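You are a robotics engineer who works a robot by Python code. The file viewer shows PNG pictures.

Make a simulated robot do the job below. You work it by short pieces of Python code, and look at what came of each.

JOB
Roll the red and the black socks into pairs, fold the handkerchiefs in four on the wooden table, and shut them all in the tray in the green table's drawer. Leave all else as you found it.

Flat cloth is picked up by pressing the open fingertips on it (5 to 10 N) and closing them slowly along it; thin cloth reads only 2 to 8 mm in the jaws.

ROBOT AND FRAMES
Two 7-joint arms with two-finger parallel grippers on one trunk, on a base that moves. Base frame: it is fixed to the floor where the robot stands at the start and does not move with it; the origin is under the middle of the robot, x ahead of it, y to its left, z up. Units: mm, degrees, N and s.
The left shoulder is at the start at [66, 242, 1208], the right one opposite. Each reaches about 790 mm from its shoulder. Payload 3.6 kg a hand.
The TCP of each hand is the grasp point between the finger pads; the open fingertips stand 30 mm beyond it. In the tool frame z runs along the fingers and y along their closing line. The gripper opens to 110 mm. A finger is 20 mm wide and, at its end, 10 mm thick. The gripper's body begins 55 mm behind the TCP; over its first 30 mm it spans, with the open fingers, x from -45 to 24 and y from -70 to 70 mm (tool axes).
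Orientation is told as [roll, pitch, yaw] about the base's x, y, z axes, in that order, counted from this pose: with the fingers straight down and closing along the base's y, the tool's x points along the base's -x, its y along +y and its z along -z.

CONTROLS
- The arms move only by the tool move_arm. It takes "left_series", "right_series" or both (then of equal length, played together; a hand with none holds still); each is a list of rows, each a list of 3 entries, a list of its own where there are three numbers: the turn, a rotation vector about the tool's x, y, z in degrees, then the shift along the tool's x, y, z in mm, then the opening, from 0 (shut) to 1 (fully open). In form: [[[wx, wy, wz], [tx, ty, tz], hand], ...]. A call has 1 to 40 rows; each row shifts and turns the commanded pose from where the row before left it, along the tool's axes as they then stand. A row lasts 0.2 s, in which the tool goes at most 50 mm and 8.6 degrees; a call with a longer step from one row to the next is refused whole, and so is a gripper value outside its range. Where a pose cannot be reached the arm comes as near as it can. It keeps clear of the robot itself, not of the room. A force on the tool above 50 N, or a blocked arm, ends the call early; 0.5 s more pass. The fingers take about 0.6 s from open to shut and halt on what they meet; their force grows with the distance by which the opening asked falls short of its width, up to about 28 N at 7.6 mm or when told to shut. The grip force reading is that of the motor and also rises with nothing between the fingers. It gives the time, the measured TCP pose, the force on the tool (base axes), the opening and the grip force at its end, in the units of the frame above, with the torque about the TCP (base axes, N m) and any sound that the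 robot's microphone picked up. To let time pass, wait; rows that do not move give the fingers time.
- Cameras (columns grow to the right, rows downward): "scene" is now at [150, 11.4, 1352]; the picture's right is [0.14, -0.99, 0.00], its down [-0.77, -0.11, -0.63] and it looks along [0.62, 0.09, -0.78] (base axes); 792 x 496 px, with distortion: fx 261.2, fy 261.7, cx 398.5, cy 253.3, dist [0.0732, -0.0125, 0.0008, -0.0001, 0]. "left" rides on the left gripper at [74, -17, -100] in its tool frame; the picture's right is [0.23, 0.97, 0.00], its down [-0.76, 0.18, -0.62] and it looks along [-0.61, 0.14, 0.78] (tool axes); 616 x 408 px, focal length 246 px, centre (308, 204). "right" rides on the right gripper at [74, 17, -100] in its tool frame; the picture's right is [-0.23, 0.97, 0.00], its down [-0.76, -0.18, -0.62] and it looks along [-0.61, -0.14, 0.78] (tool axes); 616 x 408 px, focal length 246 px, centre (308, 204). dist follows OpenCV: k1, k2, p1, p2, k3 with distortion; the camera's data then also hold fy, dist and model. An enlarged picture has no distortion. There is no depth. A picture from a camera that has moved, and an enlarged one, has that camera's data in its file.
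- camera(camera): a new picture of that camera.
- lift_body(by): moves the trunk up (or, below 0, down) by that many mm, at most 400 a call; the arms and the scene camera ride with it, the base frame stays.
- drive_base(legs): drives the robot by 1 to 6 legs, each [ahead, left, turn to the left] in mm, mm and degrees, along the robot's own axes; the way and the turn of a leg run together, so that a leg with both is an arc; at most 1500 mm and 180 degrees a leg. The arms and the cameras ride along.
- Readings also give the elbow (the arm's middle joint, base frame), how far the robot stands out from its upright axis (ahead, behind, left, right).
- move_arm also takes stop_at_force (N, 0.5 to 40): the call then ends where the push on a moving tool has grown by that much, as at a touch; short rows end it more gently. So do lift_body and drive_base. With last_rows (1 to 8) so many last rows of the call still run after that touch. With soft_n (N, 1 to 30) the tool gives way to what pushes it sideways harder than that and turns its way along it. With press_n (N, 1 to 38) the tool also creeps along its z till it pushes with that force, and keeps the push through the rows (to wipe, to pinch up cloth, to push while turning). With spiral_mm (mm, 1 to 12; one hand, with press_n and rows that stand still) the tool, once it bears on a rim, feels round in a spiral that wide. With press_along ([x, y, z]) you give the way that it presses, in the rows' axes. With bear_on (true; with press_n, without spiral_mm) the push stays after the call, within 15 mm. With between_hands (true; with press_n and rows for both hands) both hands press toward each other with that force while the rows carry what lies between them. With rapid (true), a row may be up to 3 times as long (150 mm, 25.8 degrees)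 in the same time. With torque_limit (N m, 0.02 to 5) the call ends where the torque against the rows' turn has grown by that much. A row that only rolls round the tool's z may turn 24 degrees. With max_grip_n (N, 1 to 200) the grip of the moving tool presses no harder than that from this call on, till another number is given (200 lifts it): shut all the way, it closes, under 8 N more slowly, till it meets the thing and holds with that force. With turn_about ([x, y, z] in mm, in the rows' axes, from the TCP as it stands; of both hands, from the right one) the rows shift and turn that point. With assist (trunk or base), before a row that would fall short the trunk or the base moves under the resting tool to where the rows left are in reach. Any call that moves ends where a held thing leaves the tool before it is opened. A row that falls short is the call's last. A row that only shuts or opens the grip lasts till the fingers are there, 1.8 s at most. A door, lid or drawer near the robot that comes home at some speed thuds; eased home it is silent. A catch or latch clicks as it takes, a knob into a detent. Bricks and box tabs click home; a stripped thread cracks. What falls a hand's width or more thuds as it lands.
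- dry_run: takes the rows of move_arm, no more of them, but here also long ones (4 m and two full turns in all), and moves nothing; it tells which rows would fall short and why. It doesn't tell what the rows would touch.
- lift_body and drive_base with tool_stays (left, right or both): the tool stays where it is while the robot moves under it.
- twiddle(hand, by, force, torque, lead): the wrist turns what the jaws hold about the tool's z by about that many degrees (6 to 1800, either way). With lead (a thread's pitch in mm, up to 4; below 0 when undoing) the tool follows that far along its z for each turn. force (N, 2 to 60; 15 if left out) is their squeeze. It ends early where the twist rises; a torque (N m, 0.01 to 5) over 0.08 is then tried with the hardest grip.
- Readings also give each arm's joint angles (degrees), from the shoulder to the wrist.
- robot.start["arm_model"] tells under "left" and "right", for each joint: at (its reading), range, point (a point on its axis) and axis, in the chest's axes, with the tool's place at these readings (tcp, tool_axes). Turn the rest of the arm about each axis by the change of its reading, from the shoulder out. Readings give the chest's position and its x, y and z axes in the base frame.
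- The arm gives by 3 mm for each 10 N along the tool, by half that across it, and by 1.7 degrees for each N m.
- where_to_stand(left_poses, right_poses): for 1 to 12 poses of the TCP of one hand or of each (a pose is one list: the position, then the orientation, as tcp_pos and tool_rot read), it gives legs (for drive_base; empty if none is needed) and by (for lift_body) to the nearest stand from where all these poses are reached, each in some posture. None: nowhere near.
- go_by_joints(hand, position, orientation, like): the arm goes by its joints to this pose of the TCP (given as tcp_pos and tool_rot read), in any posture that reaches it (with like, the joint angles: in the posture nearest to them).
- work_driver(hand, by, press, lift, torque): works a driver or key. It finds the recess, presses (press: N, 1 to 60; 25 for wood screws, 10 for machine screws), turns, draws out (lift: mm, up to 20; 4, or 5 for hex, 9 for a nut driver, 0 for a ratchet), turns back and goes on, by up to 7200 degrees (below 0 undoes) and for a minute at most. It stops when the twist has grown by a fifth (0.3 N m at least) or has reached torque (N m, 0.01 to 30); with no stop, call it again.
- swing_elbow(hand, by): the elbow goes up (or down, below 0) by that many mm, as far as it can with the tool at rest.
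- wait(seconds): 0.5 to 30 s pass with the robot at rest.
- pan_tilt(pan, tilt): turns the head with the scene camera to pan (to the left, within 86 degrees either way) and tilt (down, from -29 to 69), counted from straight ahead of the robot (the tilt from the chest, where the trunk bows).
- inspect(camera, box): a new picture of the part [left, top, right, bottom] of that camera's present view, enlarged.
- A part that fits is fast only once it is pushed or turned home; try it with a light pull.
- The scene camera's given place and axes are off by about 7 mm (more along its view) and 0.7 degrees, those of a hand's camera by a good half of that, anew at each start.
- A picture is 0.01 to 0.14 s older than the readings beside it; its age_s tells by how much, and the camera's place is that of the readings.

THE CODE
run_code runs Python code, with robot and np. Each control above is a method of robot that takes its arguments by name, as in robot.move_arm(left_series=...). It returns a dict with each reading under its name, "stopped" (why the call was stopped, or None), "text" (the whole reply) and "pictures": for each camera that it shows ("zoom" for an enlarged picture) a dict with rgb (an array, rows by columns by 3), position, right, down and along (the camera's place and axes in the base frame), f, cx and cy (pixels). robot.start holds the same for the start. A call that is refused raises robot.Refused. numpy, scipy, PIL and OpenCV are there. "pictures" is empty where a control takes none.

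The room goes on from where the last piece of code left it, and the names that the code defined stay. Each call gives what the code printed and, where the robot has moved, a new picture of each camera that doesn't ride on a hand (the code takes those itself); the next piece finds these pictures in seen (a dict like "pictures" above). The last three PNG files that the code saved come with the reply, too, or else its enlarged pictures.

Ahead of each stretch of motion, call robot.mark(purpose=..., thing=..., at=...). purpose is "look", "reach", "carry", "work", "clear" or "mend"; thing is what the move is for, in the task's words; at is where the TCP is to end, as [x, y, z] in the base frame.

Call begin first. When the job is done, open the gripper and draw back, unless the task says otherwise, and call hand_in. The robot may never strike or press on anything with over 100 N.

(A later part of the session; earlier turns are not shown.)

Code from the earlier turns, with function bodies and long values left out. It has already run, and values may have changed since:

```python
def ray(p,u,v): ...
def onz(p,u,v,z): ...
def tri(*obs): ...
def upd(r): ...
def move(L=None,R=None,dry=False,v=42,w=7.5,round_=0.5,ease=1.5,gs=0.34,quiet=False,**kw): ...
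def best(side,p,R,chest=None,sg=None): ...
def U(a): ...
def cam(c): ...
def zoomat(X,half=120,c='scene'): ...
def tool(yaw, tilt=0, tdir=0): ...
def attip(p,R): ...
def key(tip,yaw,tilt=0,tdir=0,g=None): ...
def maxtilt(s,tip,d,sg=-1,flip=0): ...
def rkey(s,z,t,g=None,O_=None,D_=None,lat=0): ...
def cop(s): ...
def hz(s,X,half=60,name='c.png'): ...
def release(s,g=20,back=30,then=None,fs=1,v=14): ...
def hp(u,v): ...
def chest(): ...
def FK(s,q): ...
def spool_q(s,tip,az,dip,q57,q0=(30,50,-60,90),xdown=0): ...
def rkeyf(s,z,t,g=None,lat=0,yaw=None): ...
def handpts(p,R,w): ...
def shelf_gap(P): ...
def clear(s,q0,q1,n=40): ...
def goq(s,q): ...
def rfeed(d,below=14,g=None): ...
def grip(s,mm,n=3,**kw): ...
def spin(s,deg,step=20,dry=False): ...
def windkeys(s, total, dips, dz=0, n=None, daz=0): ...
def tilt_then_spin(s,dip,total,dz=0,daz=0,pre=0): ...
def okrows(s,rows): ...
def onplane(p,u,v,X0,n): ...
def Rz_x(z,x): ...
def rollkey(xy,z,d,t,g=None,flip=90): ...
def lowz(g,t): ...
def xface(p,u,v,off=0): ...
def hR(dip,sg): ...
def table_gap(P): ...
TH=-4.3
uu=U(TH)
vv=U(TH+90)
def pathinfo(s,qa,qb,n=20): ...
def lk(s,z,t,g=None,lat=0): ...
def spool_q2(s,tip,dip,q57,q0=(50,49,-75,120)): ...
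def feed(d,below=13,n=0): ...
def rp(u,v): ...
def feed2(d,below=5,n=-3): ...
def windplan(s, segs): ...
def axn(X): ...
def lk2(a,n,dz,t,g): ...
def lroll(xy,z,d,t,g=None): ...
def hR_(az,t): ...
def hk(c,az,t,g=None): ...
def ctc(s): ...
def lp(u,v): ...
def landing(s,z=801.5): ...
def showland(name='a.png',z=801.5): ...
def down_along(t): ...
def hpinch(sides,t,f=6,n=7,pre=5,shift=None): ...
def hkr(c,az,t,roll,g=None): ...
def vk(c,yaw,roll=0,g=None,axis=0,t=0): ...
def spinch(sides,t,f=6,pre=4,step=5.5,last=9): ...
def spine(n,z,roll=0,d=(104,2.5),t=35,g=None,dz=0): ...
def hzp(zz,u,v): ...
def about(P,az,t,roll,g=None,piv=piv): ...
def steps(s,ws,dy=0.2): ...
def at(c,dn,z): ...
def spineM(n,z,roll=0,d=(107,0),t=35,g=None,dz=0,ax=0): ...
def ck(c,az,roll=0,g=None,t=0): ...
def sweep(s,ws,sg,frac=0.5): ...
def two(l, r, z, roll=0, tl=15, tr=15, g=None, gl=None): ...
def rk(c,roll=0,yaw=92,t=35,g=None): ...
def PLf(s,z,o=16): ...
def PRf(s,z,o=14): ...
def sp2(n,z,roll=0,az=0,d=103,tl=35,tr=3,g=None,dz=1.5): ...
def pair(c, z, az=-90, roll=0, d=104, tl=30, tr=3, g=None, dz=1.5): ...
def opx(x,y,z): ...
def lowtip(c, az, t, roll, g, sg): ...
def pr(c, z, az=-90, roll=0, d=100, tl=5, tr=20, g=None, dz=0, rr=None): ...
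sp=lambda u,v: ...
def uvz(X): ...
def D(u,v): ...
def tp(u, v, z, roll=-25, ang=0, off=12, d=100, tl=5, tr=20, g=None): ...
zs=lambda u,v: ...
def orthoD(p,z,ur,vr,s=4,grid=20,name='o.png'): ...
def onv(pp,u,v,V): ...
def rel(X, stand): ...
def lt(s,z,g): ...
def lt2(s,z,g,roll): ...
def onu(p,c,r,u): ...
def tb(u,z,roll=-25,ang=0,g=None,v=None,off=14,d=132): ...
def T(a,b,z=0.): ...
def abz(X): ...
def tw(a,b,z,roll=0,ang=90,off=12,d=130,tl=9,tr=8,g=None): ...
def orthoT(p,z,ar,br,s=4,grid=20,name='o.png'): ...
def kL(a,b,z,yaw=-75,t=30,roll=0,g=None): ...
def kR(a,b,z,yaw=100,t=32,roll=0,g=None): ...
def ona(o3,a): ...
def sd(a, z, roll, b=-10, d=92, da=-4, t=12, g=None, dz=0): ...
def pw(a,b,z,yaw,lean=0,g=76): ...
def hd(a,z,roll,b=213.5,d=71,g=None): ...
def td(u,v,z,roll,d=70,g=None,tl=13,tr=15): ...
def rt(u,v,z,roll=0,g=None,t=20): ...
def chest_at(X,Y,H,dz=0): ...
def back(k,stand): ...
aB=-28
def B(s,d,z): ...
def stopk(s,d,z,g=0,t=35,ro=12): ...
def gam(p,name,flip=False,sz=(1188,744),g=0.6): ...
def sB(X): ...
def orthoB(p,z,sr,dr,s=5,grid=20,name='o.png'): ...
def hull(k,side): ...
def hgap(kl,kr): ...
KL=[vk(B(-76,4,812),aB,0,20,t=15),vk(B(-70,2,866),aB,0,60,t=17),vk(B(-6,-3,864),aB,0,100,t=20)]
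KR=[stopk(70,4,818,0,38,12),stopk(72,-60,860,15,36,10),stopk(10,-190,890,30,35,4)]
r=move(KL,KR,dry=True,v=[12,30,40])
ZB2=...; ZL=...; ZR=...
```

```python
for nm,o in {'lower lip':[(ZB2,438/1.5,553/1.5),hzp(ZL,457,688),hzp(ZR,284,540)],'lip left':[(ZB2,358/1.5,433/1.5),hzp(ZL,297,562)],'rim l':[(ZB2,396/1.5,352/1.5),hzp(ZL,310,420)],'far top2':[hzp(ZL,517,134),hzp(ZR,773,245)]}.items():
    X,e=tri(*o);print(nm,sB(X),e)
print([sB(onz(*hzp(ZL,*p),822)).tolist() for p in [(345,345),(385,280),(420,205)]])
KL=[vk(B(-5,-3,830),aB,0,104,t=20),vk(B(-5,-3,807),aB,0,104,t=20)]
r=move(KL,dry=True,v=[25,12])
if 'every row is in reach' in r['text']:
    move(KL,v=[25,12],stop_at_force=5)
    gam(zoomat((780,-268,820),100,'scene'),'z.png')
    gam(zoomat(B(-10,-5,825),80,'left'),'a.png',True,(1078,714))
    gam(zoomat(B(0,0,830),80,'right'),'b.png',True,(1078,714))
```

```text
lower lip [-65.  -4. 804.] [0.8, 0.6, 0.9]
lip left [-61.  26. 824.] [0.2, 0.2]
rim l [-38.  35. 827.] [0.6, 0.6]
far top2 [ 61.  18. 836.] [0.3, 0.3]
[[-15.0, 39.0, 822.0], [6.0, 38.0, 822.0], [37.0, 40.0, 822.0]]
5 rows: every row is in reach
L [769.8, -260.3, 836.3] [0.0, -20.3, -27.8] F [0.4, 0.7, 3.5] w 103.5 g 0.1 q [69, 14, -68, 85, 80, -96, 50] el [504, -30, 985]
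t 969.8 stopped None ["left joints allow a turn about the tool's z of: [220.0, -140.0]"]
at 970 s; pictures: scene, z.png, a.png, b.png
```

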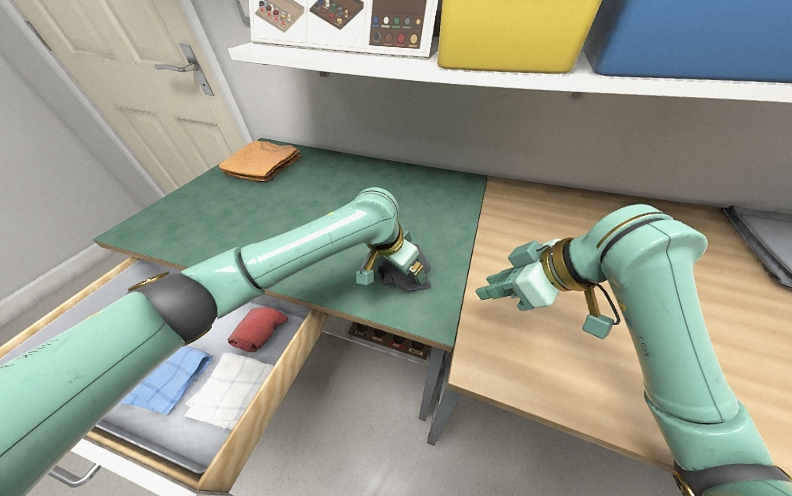

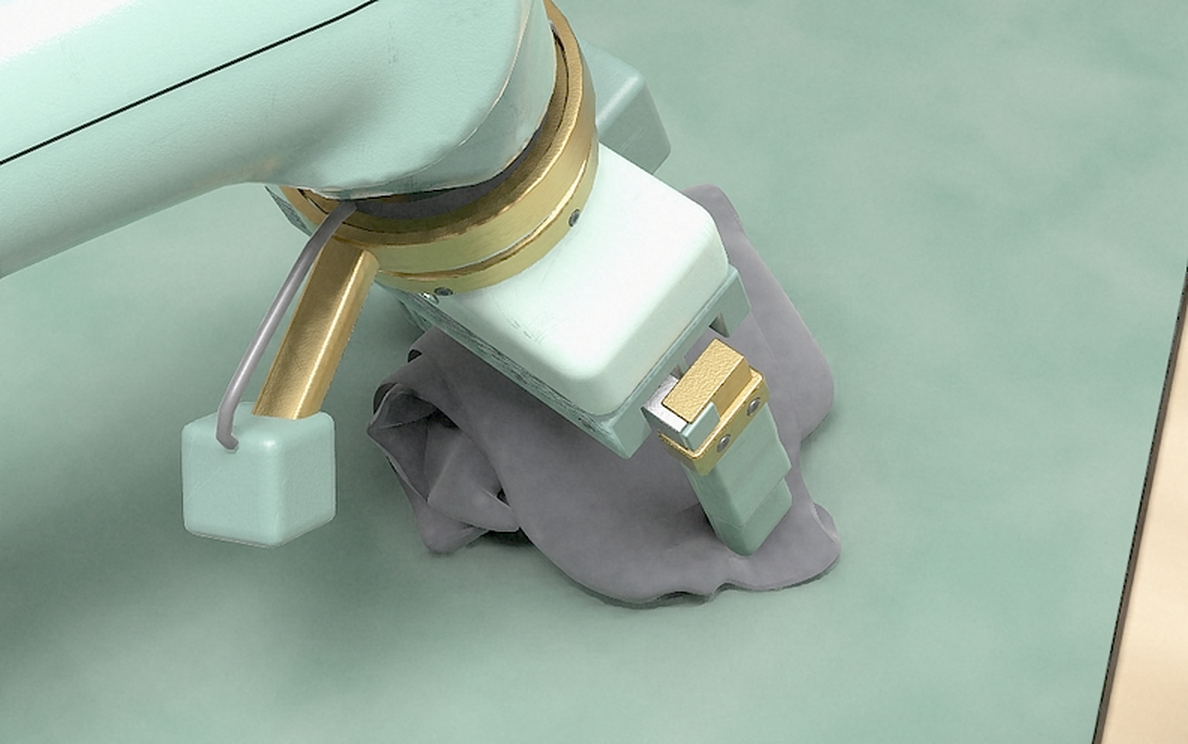

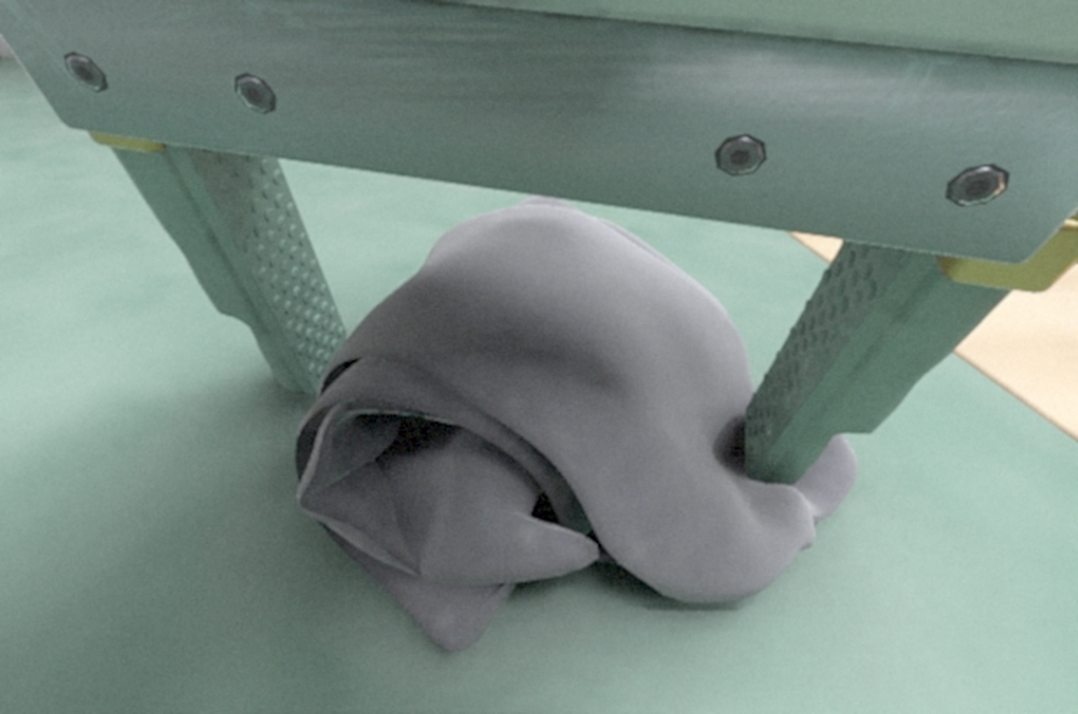

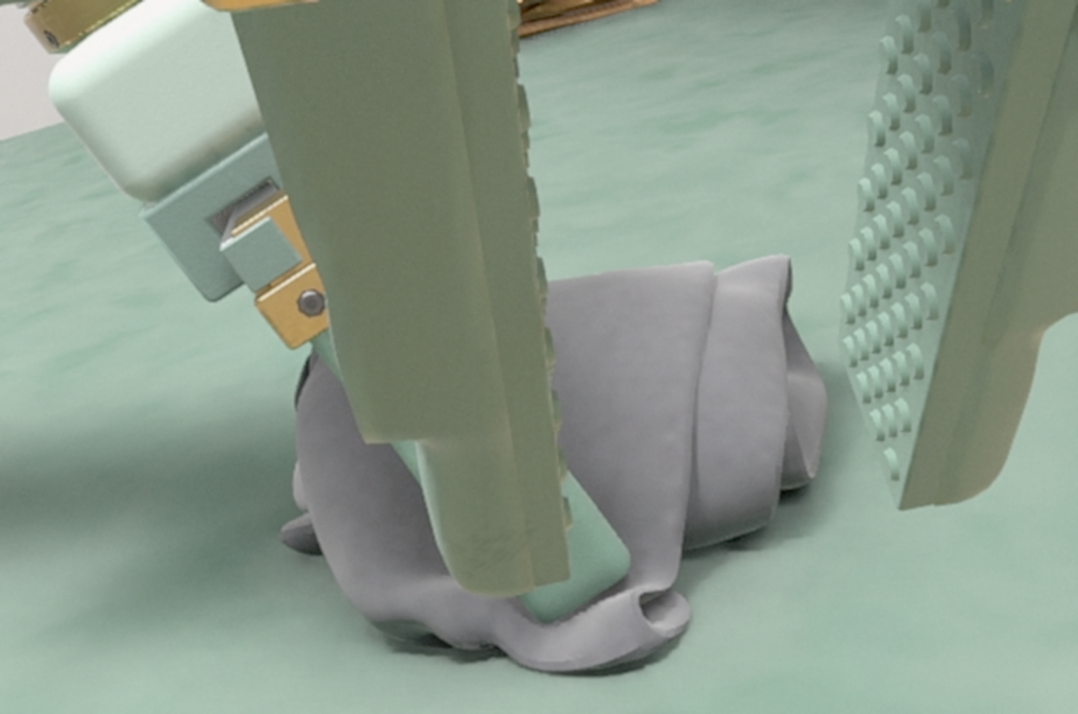

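```python
KL=[vk(B(-5,-1,808),aB,0,70,t=20),vk(B(-5,0,808),aB,0,28,t=20)]
robot.mark(purpose='work',thing='black pair of socks',at=[float(x) for x in KL[-1][0]])
move(KL,v=10,gs=0.09)
gam(zoomat((780,-268,820),100,'scene'),'z.png')
gam(zoomat(B(-10,-5,825),80,'left'),'a.png',True,(1078,714))
gam(zoomat(B(0,0,830),80,'right'),'b.png',True,(1078,714))
```

```text
L [771.2, -258.9, 835.9] [0.0, -19.6, -28.0] F [-0.3, -1.4, 3.5] w 29.2 g 4.5 q [70, 14, -68, 84, 81, -96, 50] el [505, -31, 986]
t 973.0 stopped None ["left joints allow a turn about the tool's z of: [220.0, -140.0]"]
at 973 s; pictures: scene, z.png, a.png, b.png
```

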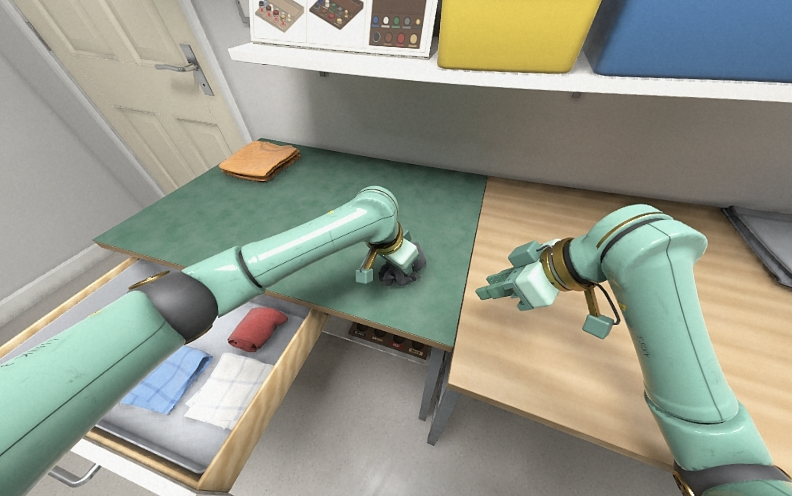

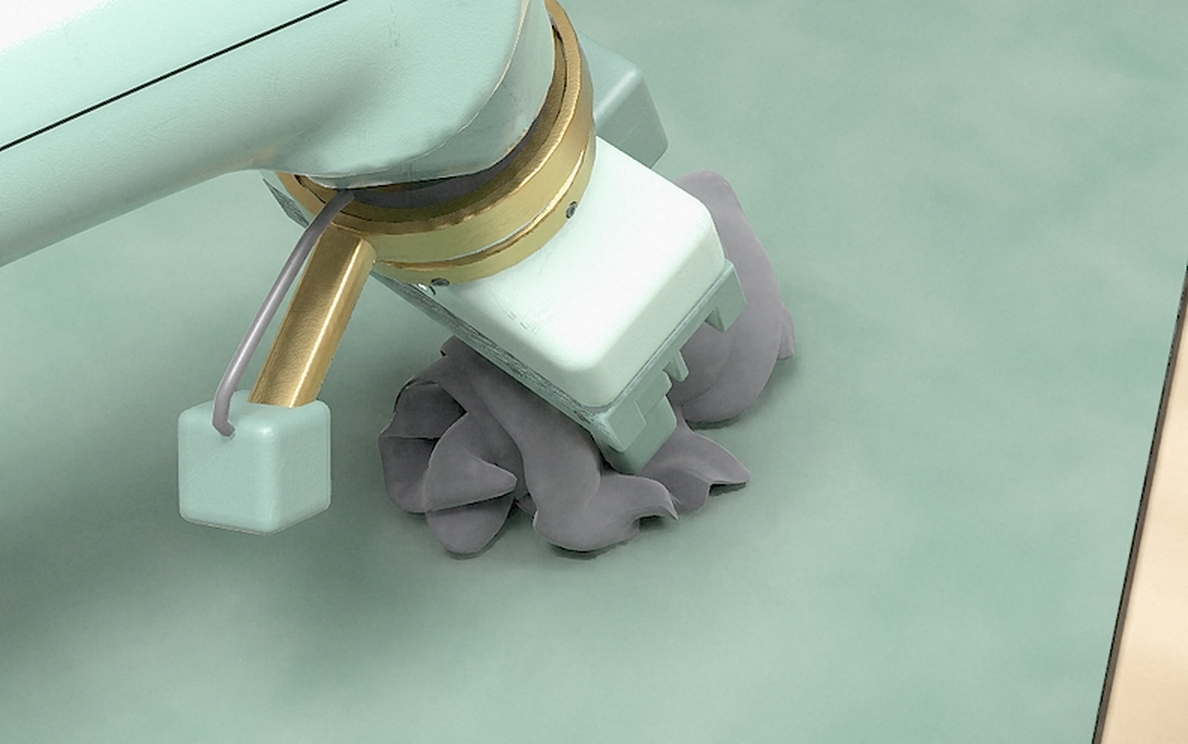

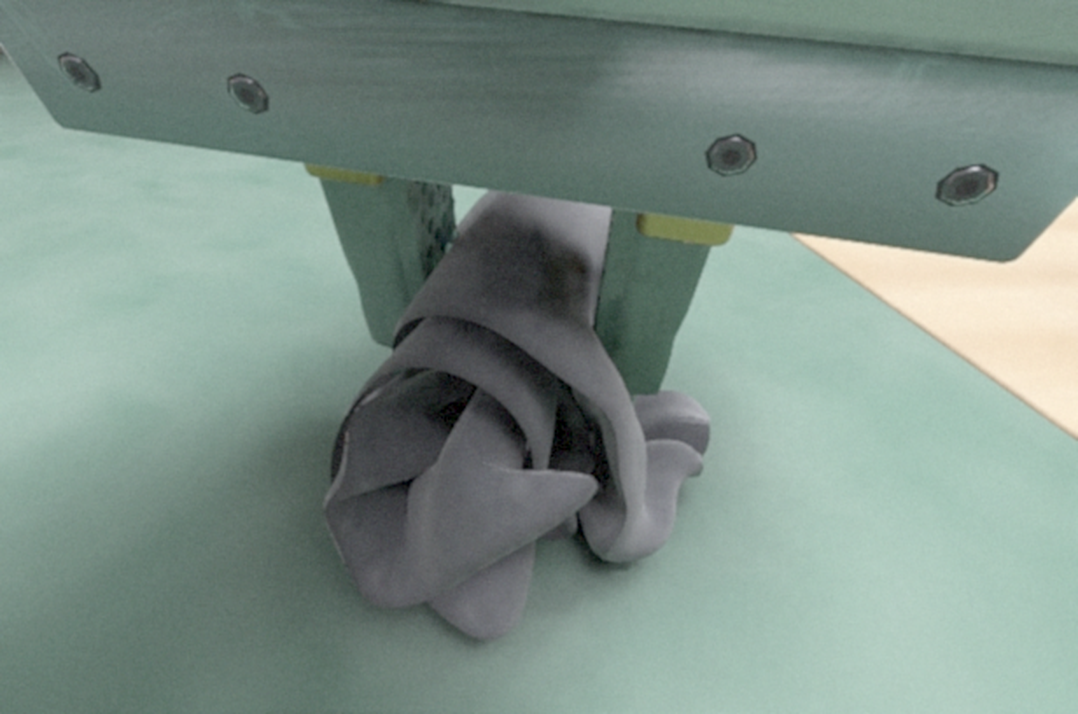

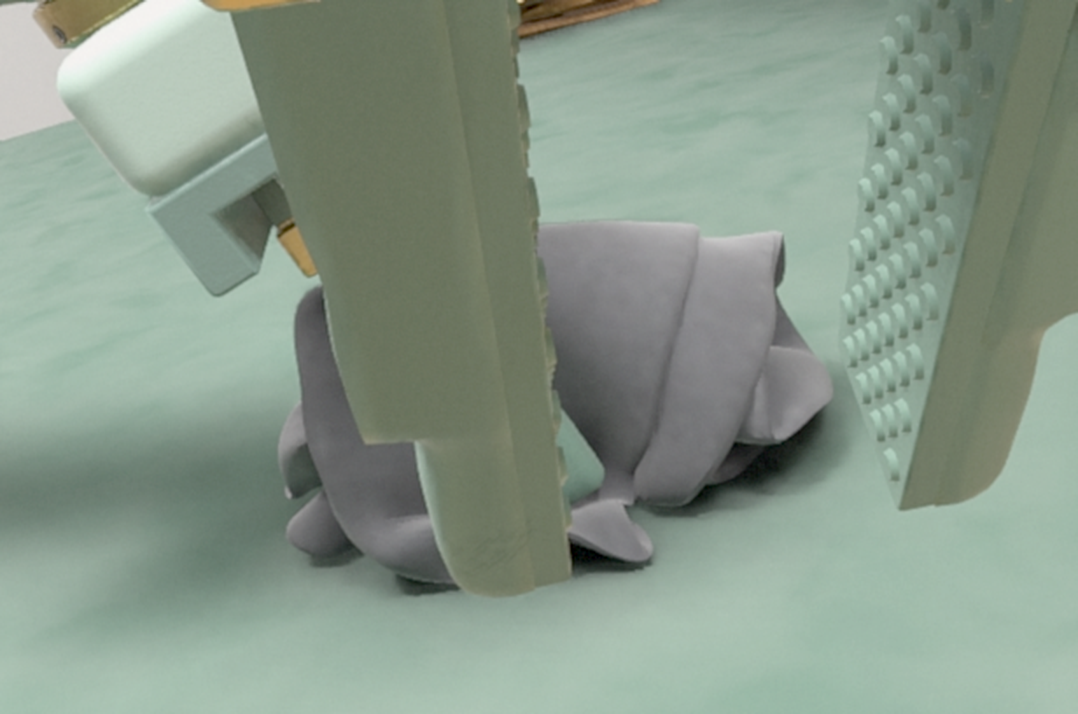

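```python
K1=[vk(B(-8,0,850),aB,0,None,t=20),vk(B(-25,25,885),aB+3,0,None,t=20),rt(585,262,860)]
K2=[rt(585,265,765),rt(594,268,715,4),rt(598,236,677,12)]
move(L=K1+K2,dry=True)
for k in K1+K2+[rt(290,200,720,0,0,15),rt(290,200,720,0,0,30),rt(450,200,720,0,0,30),rt(620,200,720,0,0,35)]:
    b=best('left',k[0],k[1],None,-1);print(None if b is None else (b[0].round(),round(b[1]),b[2].round()))
```

```text
20 rows: every row is in reach
(array([ 76.,  17., -70.,  88.,  87., -98.,  54.]), 40, array([ 514.,  -18., 1017.]))
(array([  80.,   21.,  -70.,   92.,   93., -102.,   58.]), 44, array([ 511.,    8., 1041.]))
(array([ 76.,  82., -74.,  91., 110., -72.,   9.]), 53, array([ 248.,  170., 1115.]))
(array([ 56.,  76., -65.,  83., 103., -59.,   2.]), 61, array([ 265.,  164., 1074.]))
(array([ 52.,  70., -66.,  78.,  93., -52.,   2.]), 66, array([ 282.,  156., 1047.]))
(array([ 49.,  67., -69.,  84.,  68., -49.,  23.]), 60, array([ 287.,  148., 1027.]))
None
None
None
(array([ 54.,  74., -77.,  91.,  80., -27.,  11.]), 53, array([ 266.,  160., 1059.]))
at 973 s; pictures: scene
```

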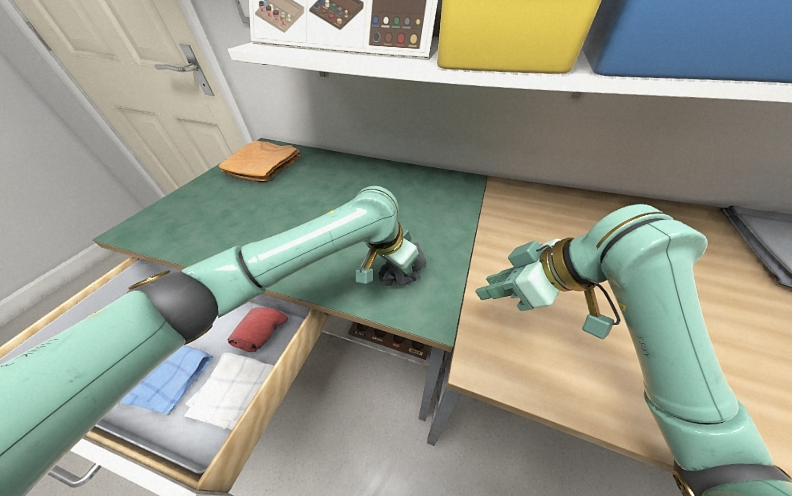

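```python
robot.mark(purpose='carry',thing='black pair of socks',at=[float(x) for x in K2[-1][0]])
move(L=K1,v=[18,28,40])
upd(robot.pan_tilt(pan=42,tilt=47))
X=np.r_[D(585,262),860]
gam(zoomat(X,100,'scene'),'z.png')
gam(zoomat(X+[-10,0,10],80,'left'),'a.png',True,(1078,714))
```

```text
L [593.8, 219.4, 888.5] [0.2, -20.2, -4.7] F [0.3, -0.3, -0.9] w 28.5 g 2.1 q [51, 80, -46, 91, 108, -77, 11] el [245, 168, 1095]
t 977.2 stopped None ["left joints allow a turn about the tool's z of: [180.0, -160.0]"]
at 979 s; pictures: scene, z.png, a.png
```

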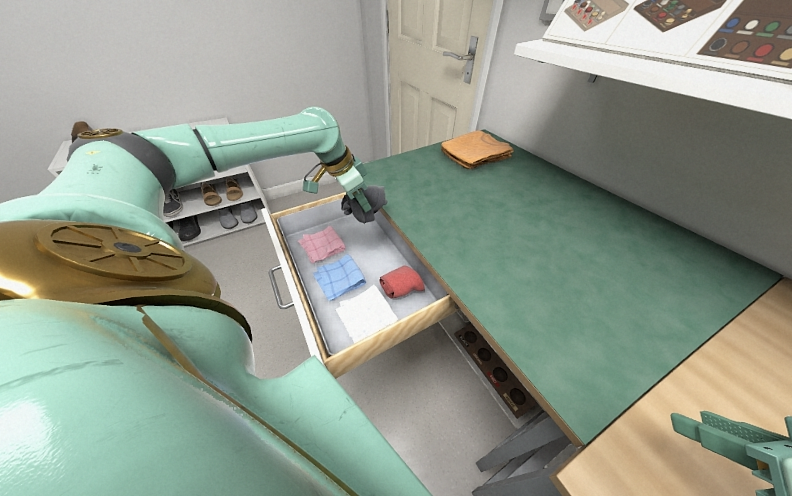

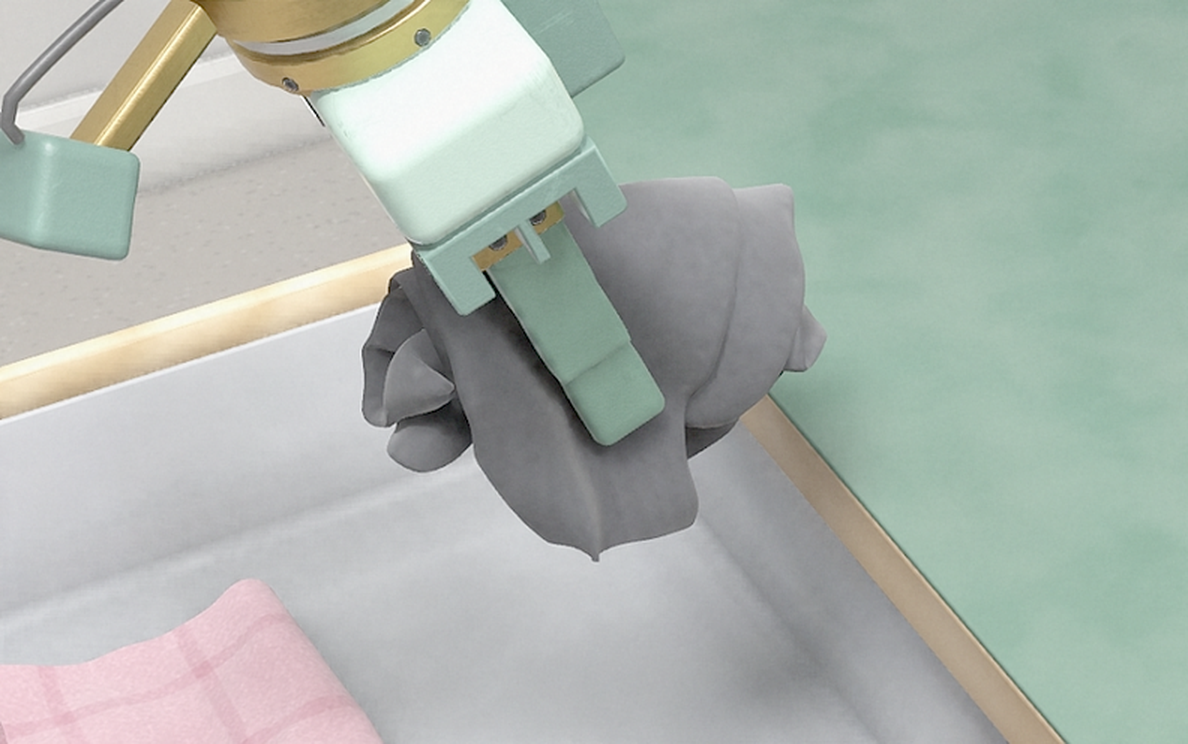

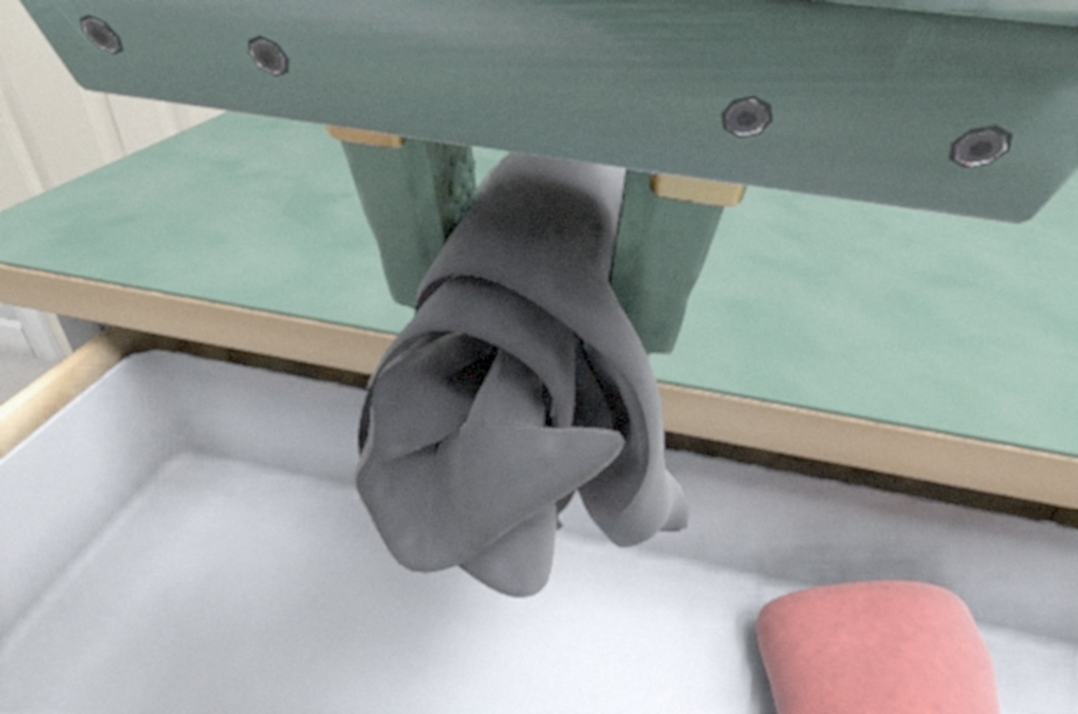

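```python
Zs=zoomat(X,100,'scene')
def onv(p,c,r,v):
    o,w=ray(p,c,r);return o+w*(v-o@vv)/(w@vv)
for nm,px,v in [('near',(362,380),280),('near lip',(388,445),262),('far',(826,345),262),('far top',(792,190),275),('tail',(597,558),238),('tail2',(695,520),240),('tip a',(606,445),238),('tip b',(664,405),238)]:
    print(nm,uvz(onv(Zs,px[0]/1.5,px[1]/1.5,v)))
PL=cam('left');orthoD(PL,800.5,(600,760),(100,420),s=3,name='o.png')
S=cam('scene');Zd=zoomat((*D(520,230),680),260,'scene');orthoD(Zd,665,(340,700),(-40,520),s=2,name='o2.png')
```

```text
near [528.4 280.  867. ]
near lip [527.  262.  858.5]
far [655.4 262.  842.6]
far top [653.7 275.  886.1]
tail [571.1 238.  818.7]
tail2 [601.6 240.  817.7]
tip a [577.7 238.  854.7]
tip b [595.1 238.  861. ]
at 979 s; pictures: o.png, o2.png
```

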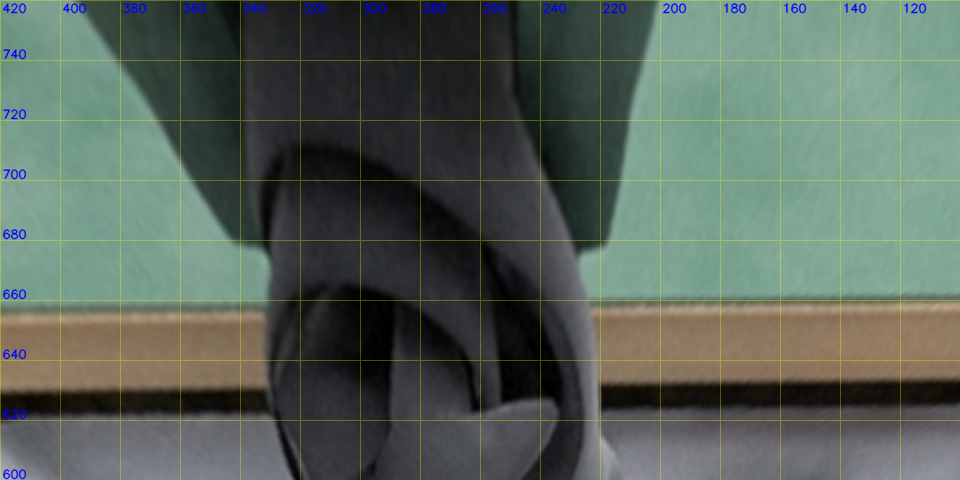

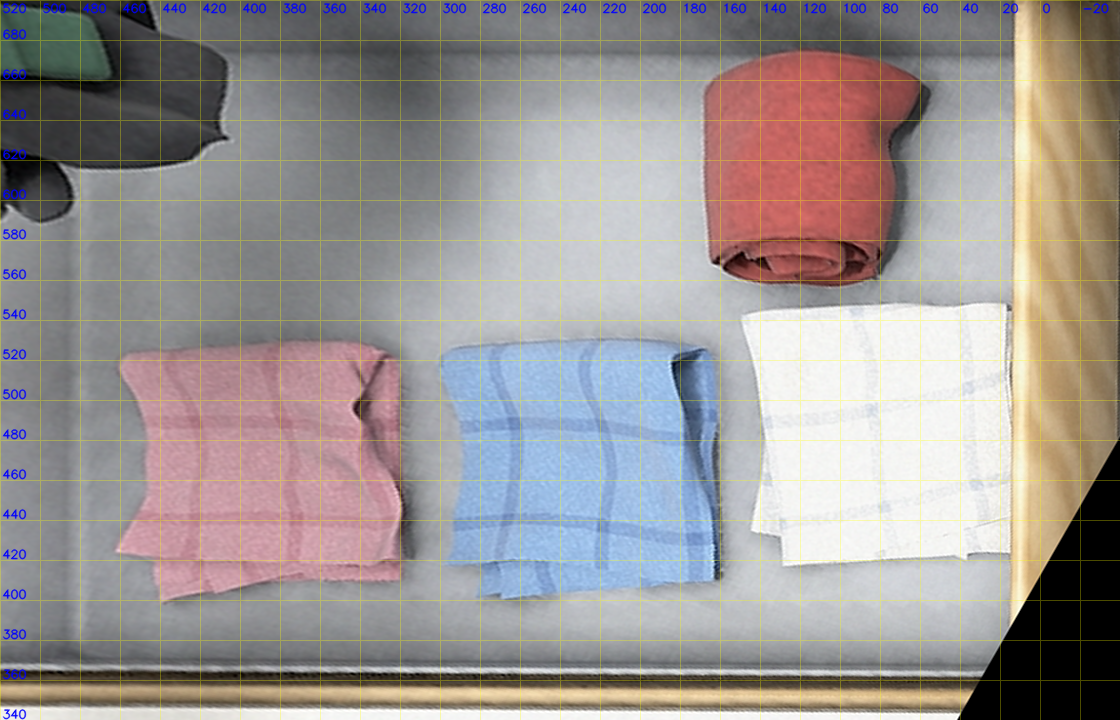

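```python
K2=[rt(576,300,815,4),rt(577,314,735,16),rt(590,314,706,22)];K3=[rt(596,304,694,24),rt(597,272,679,25)]
K4=[rt(597,274,683,20,50),rt(597,274,684,10,86),rt(590,272,740,4,90),rt(565,270,850,0,60)]
r=move(L=K2+K3+K4,dry=True)
if 'every row is in reach' in r['text']:
    move(L=K2,v=[30,28,18])
    X=np.r_[D(590,314),700]
    gam(zoomat(X,110,'scene'),'z.png')
    gam(zoomat(X+[-10,0,0],90,'left'),'a.png',True,(1078,714))
```

```text
13 rows: every row is in reach
L [600.6, 259.8, 731.6] [23.1, -18.4, -11.9] F [0.2, -0.4, -0.8] w 28.5 g 2.5 q [40, 67, -52, 79, 62, -53, 15] el [273, 147, 1019]
t 981.0 stopped None ["left joints allow a turn about the tool's z of: [190.0, -310.0]"]
at 982 s; pictures: scene, z.png, a.png
```

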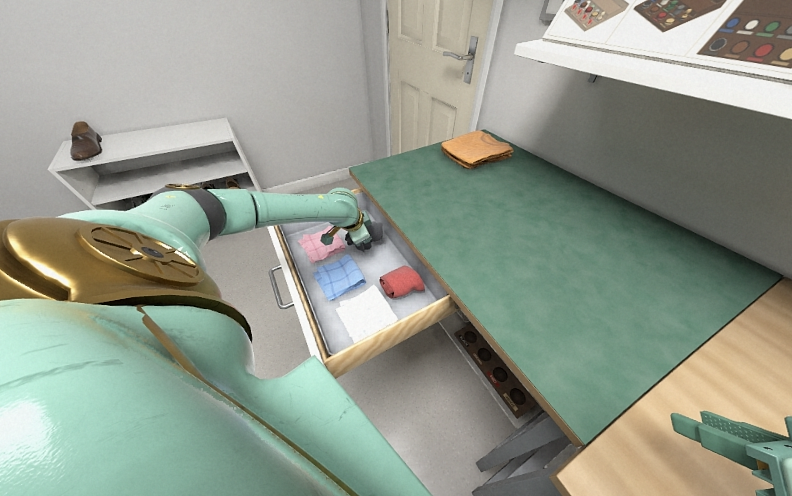

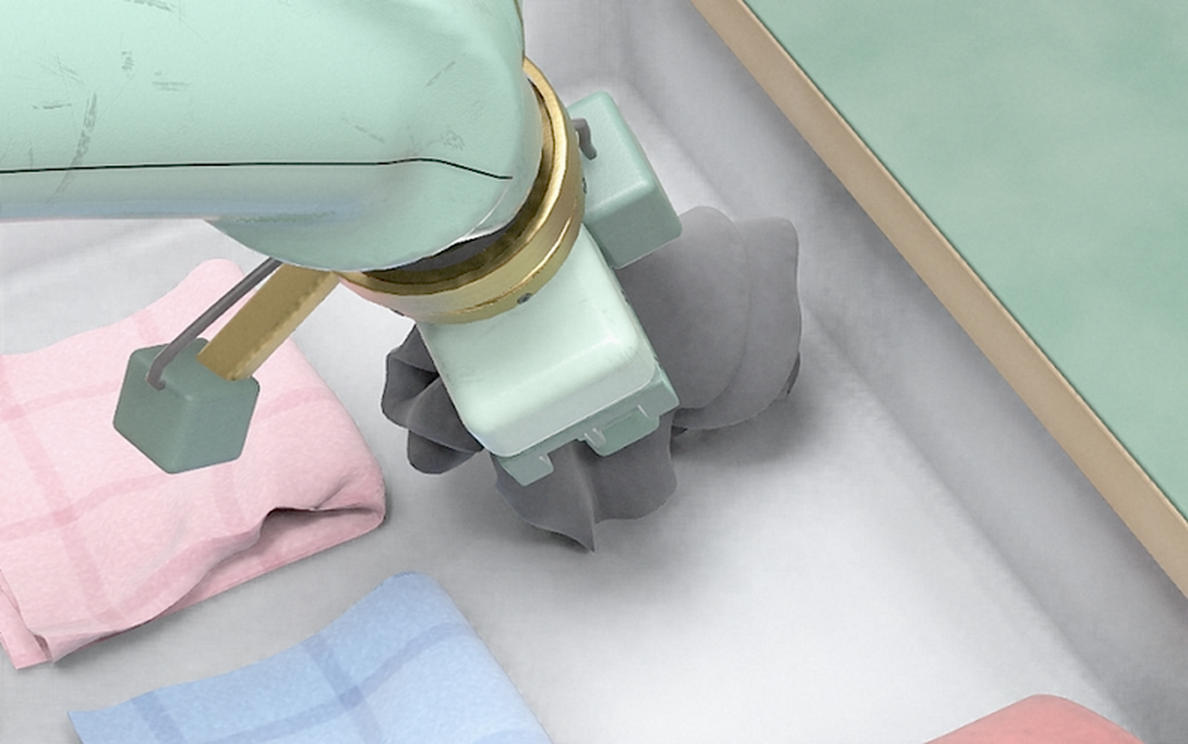

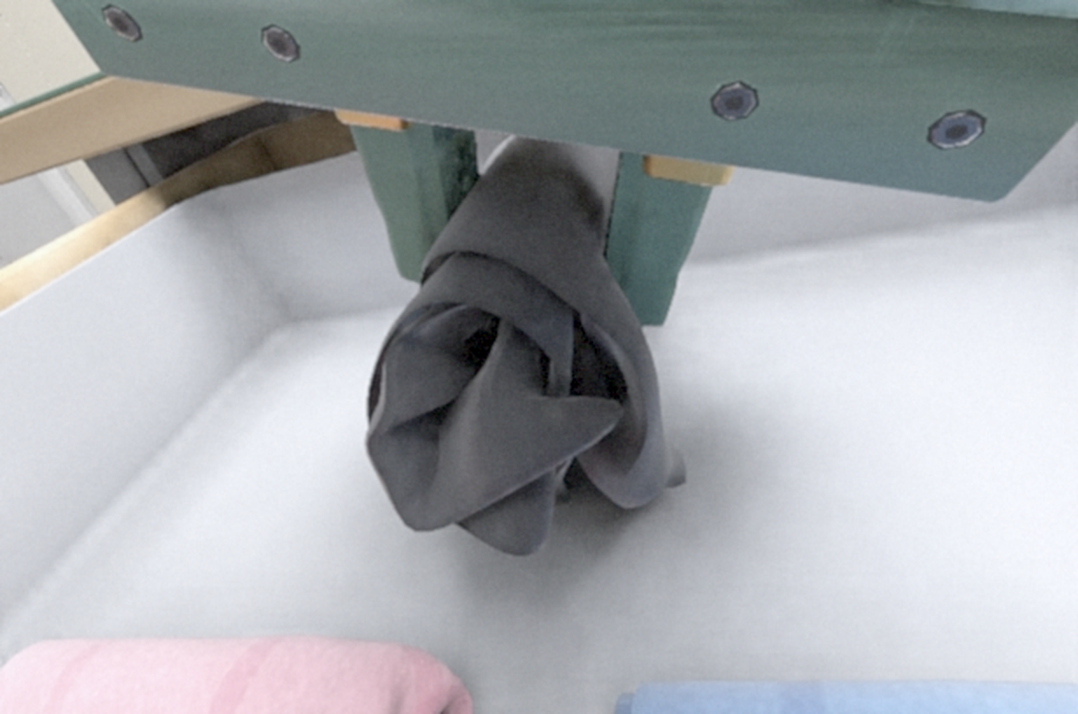

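```python
K3=[rt(595,306,695,24),rt(596,266,680,26)]
move(L=K3,v=12,stop_at_force=5)
X=np.r_[D(596,266),690]
gam(zoomat(X,110,'scene'),'z.png')
gam(zoomat(X+[-10,0,0],90,'left'),'a.png',True,(1078,714))
```

```text
L [603.9, 208.1, 705.7] [27.4, -18.3, -13.2] F [0.3, 0.0, -0.6] w 28.2 g 2.5 q [35, 63, -52, 86, 46, -58, 31] el [273, 136, 996]
t 984.4 stopped None ["left joints allow a turn about the tool's z of: [220.0, -330.0]"]
at 985 s; pictures: scene, z.png, a.png
```

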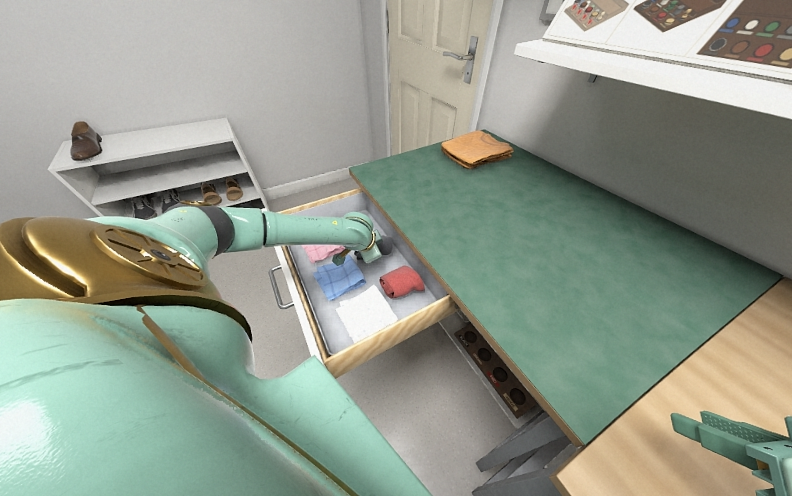

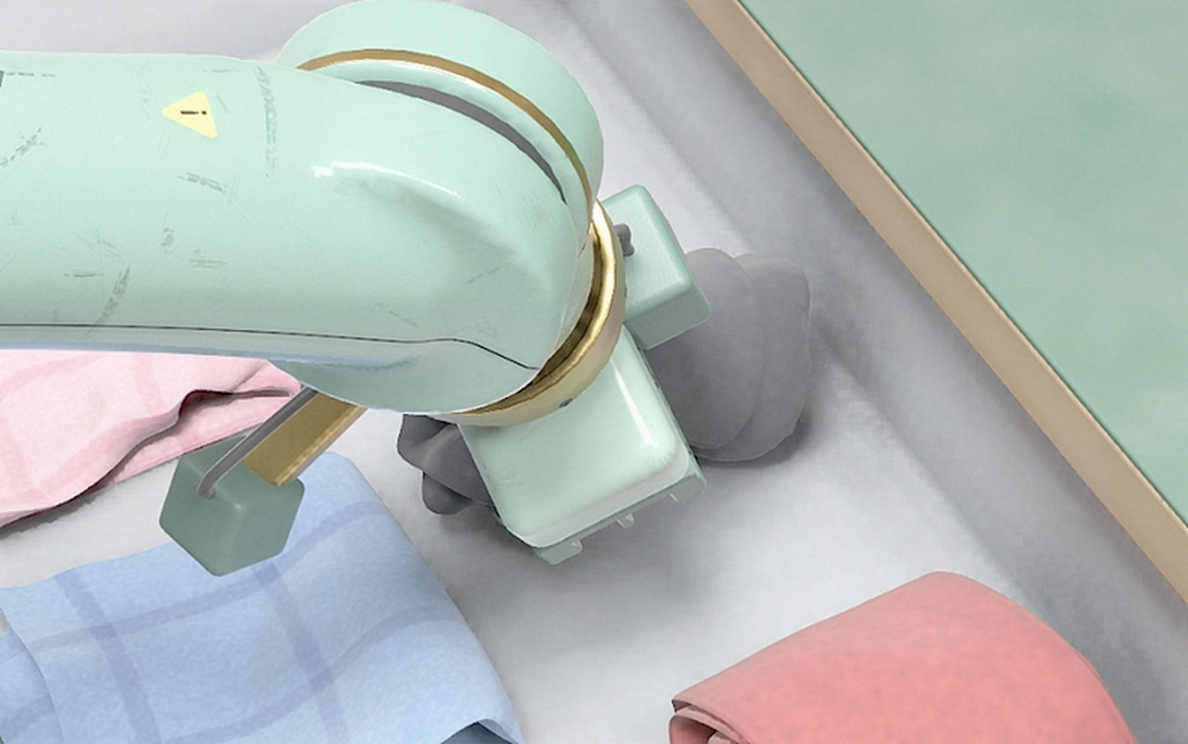

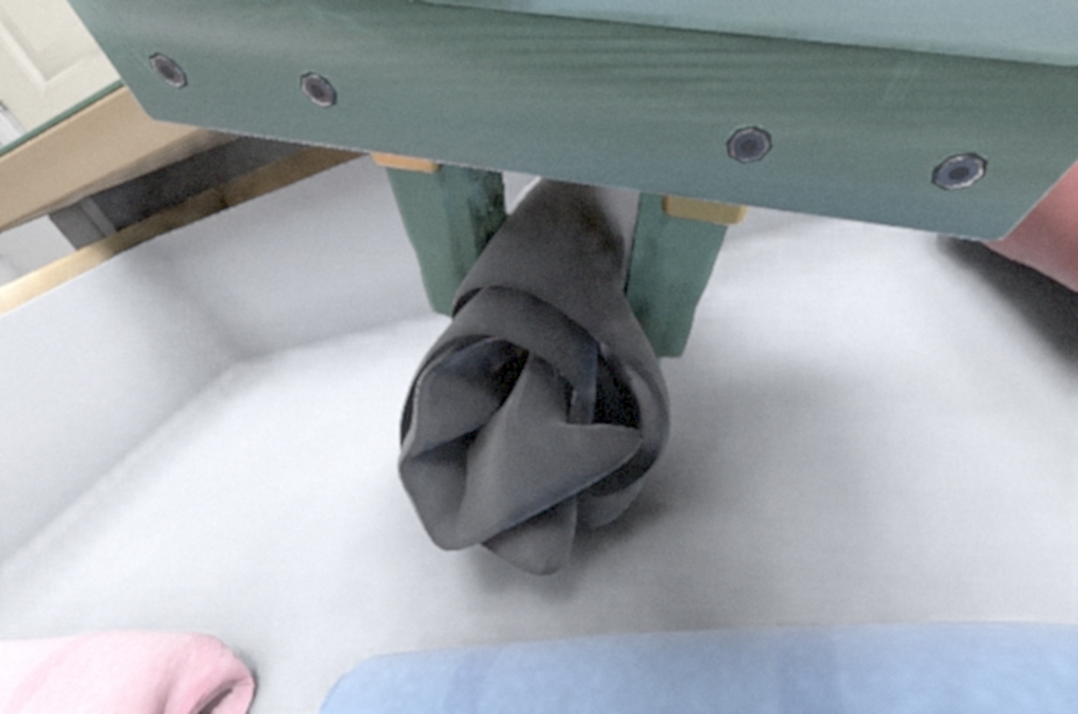

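```python
K4=[rt(596,263,679,24,36),rt(596,262,681,19,58),rt(596,258,683,10,96)]
r=move(L=K4,dry=True,v=14,gs=0.07,w=3)
if 'every row is in reach' in r['text']:
    robot.mark(purpose='clear',thing='black pair of socks',at=[float(x) for x in rt(565,258,850,0)[0]])
    move(L=K4,v=14,gs=0.07,w=3)
    gam(zoomat(X,110,'scene'),'z.png')
    gam(zoomat(X+[-10,0,0],90,'left'),'a.png',True,(1078,714))
```

```text
11 rows: every row is in reach
L [602.6, 209.5, 710.3] [10.8, -19.4, -8.0] F [0.2, -0.4, -0.7] w 96.5 g 0.1 q [39, 65, -51, 80, 74, -54, 11] el [277, 143, 1010]
t 987.6 stopped None ["left joints allow a turn about the tool's z of: [180.0, -160.0]"]
at 988 s; pictures: scene, z.png, a.png
```

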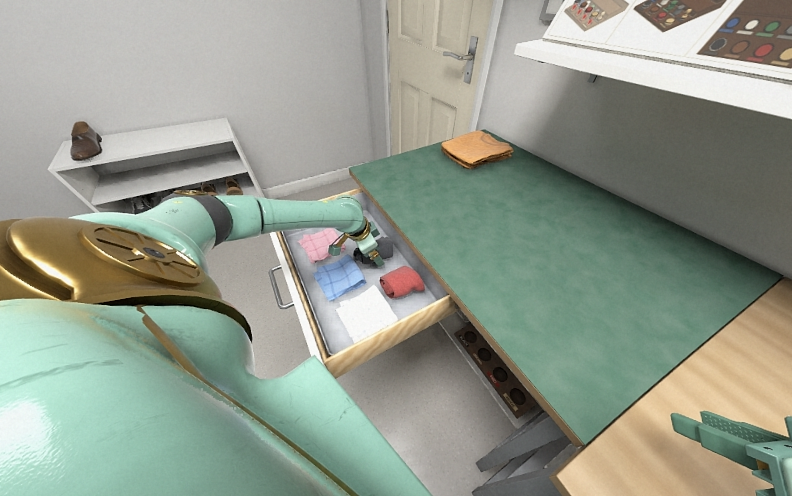

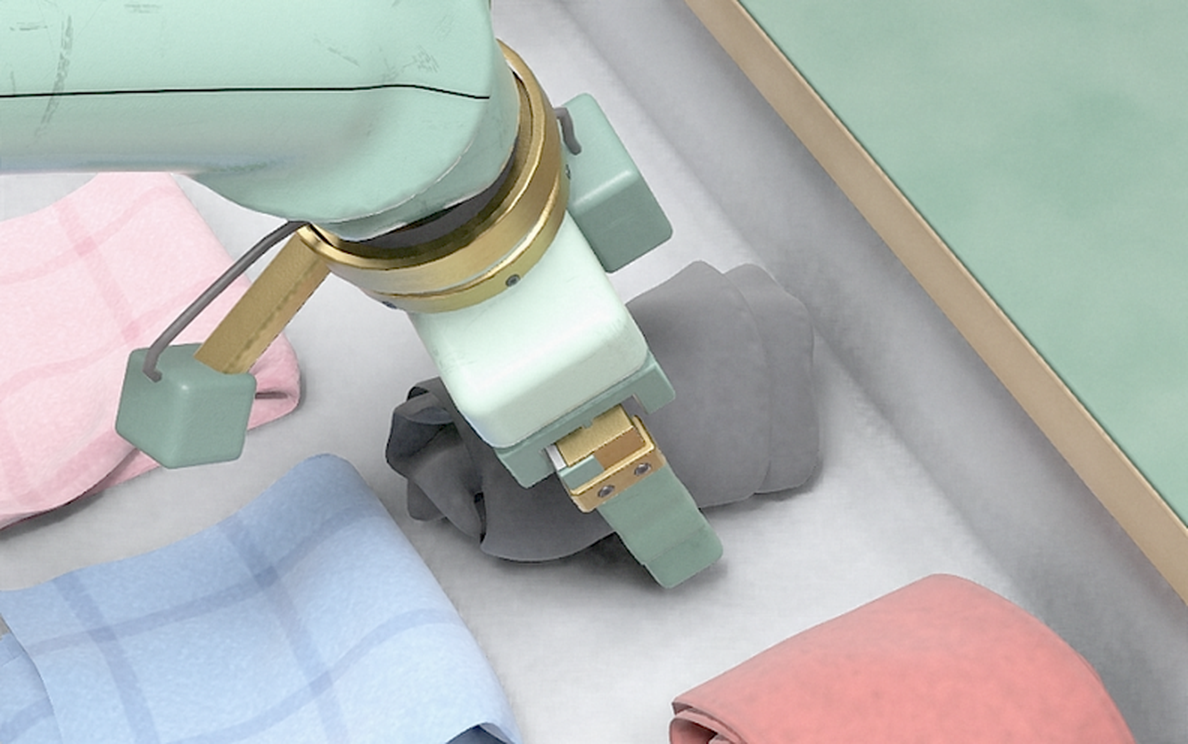

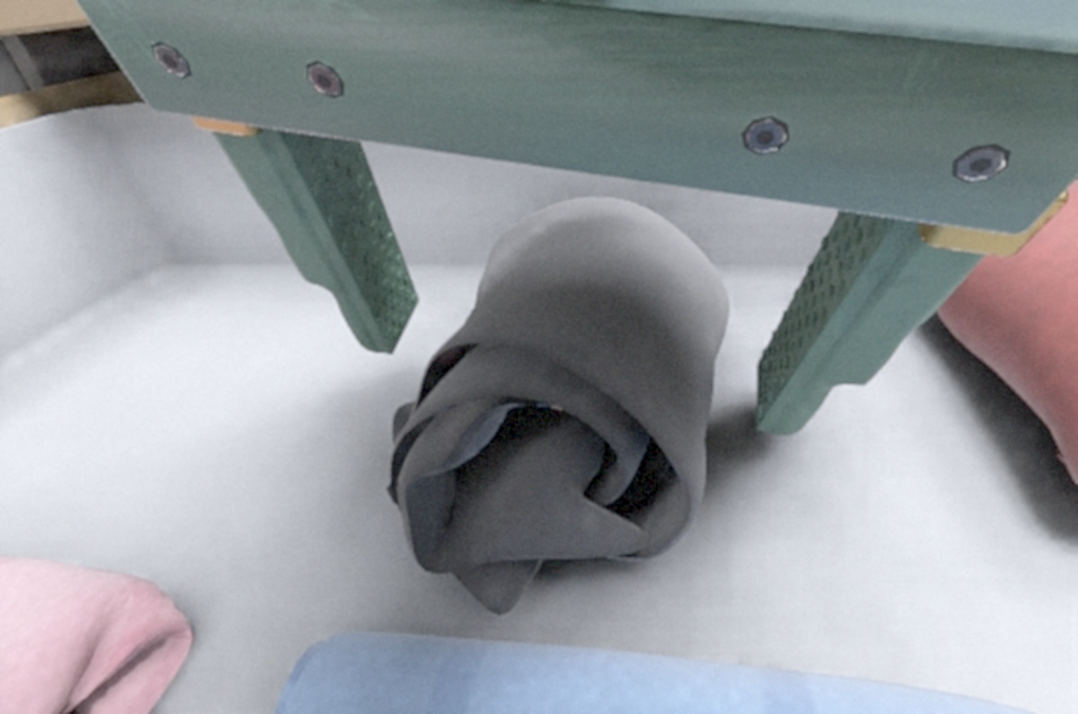

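```python
def pushk(ubar,v,yaw,t,ro,z=703,g=0):
    k=vk((*D(ubar,v),z),TH+yaw,ro,g,axis=TH,t=t)
    p,R_,_=k
    P=np.array([[x,y,zz] for x in(-10,10) for y in (-g/2-10,g/2+10) for zz in np.linspace(-10,30,21)]+[[x,y,zz] for x in(-11,11) for y in (-g/2-17,g/2+17) for zz in np.linspace(-20,10,16)])@R_.T+p
    m=np.abs(P[:,2]-722)<5
    du=(P[m]@uu).max()-(ubar-6)
    return (p-du*uu,R_,g)
res=[]
for yaw in (-30,-15,0,15,30,45):
  for t in (0,10,20,30,40):
    for ro in (-15,0,15,30):
        ms=[];ok=True
        for ub in (285,380,480,560,631):
            k=pushk(ub,215,yaw,t,ro)
            b=best('left',k[0],k[1],None,-1)
            if b is None: ok=False;break
            ms.append(round(min(b[1],abs(b[0][5]))))
        if ok:
            H=hull(k,'left');gap=np.hypot(np.maximum(652-H@uu,0),np.maximum(H[:,2]-801,0)).min()
            res.append((min(ms),yaw,t,ro,ms,round(gap)))
res.sort(reverse=True)
for x in res[:40]: print(x)
```

```text
(17, -30, 40, -15, [28, 17, 25, 35, 37], 13)
(15, 45, 40, 30, [15, 30, 34, 41, 51], 0)
(15, 30, 40, 30, [15, 30, 33, 39, 48], 9)
(11, 45, 30, 30, [11, 25, 30, 38, 49], 0)
at 988 s; pictures: none, as the robot has not moved
```

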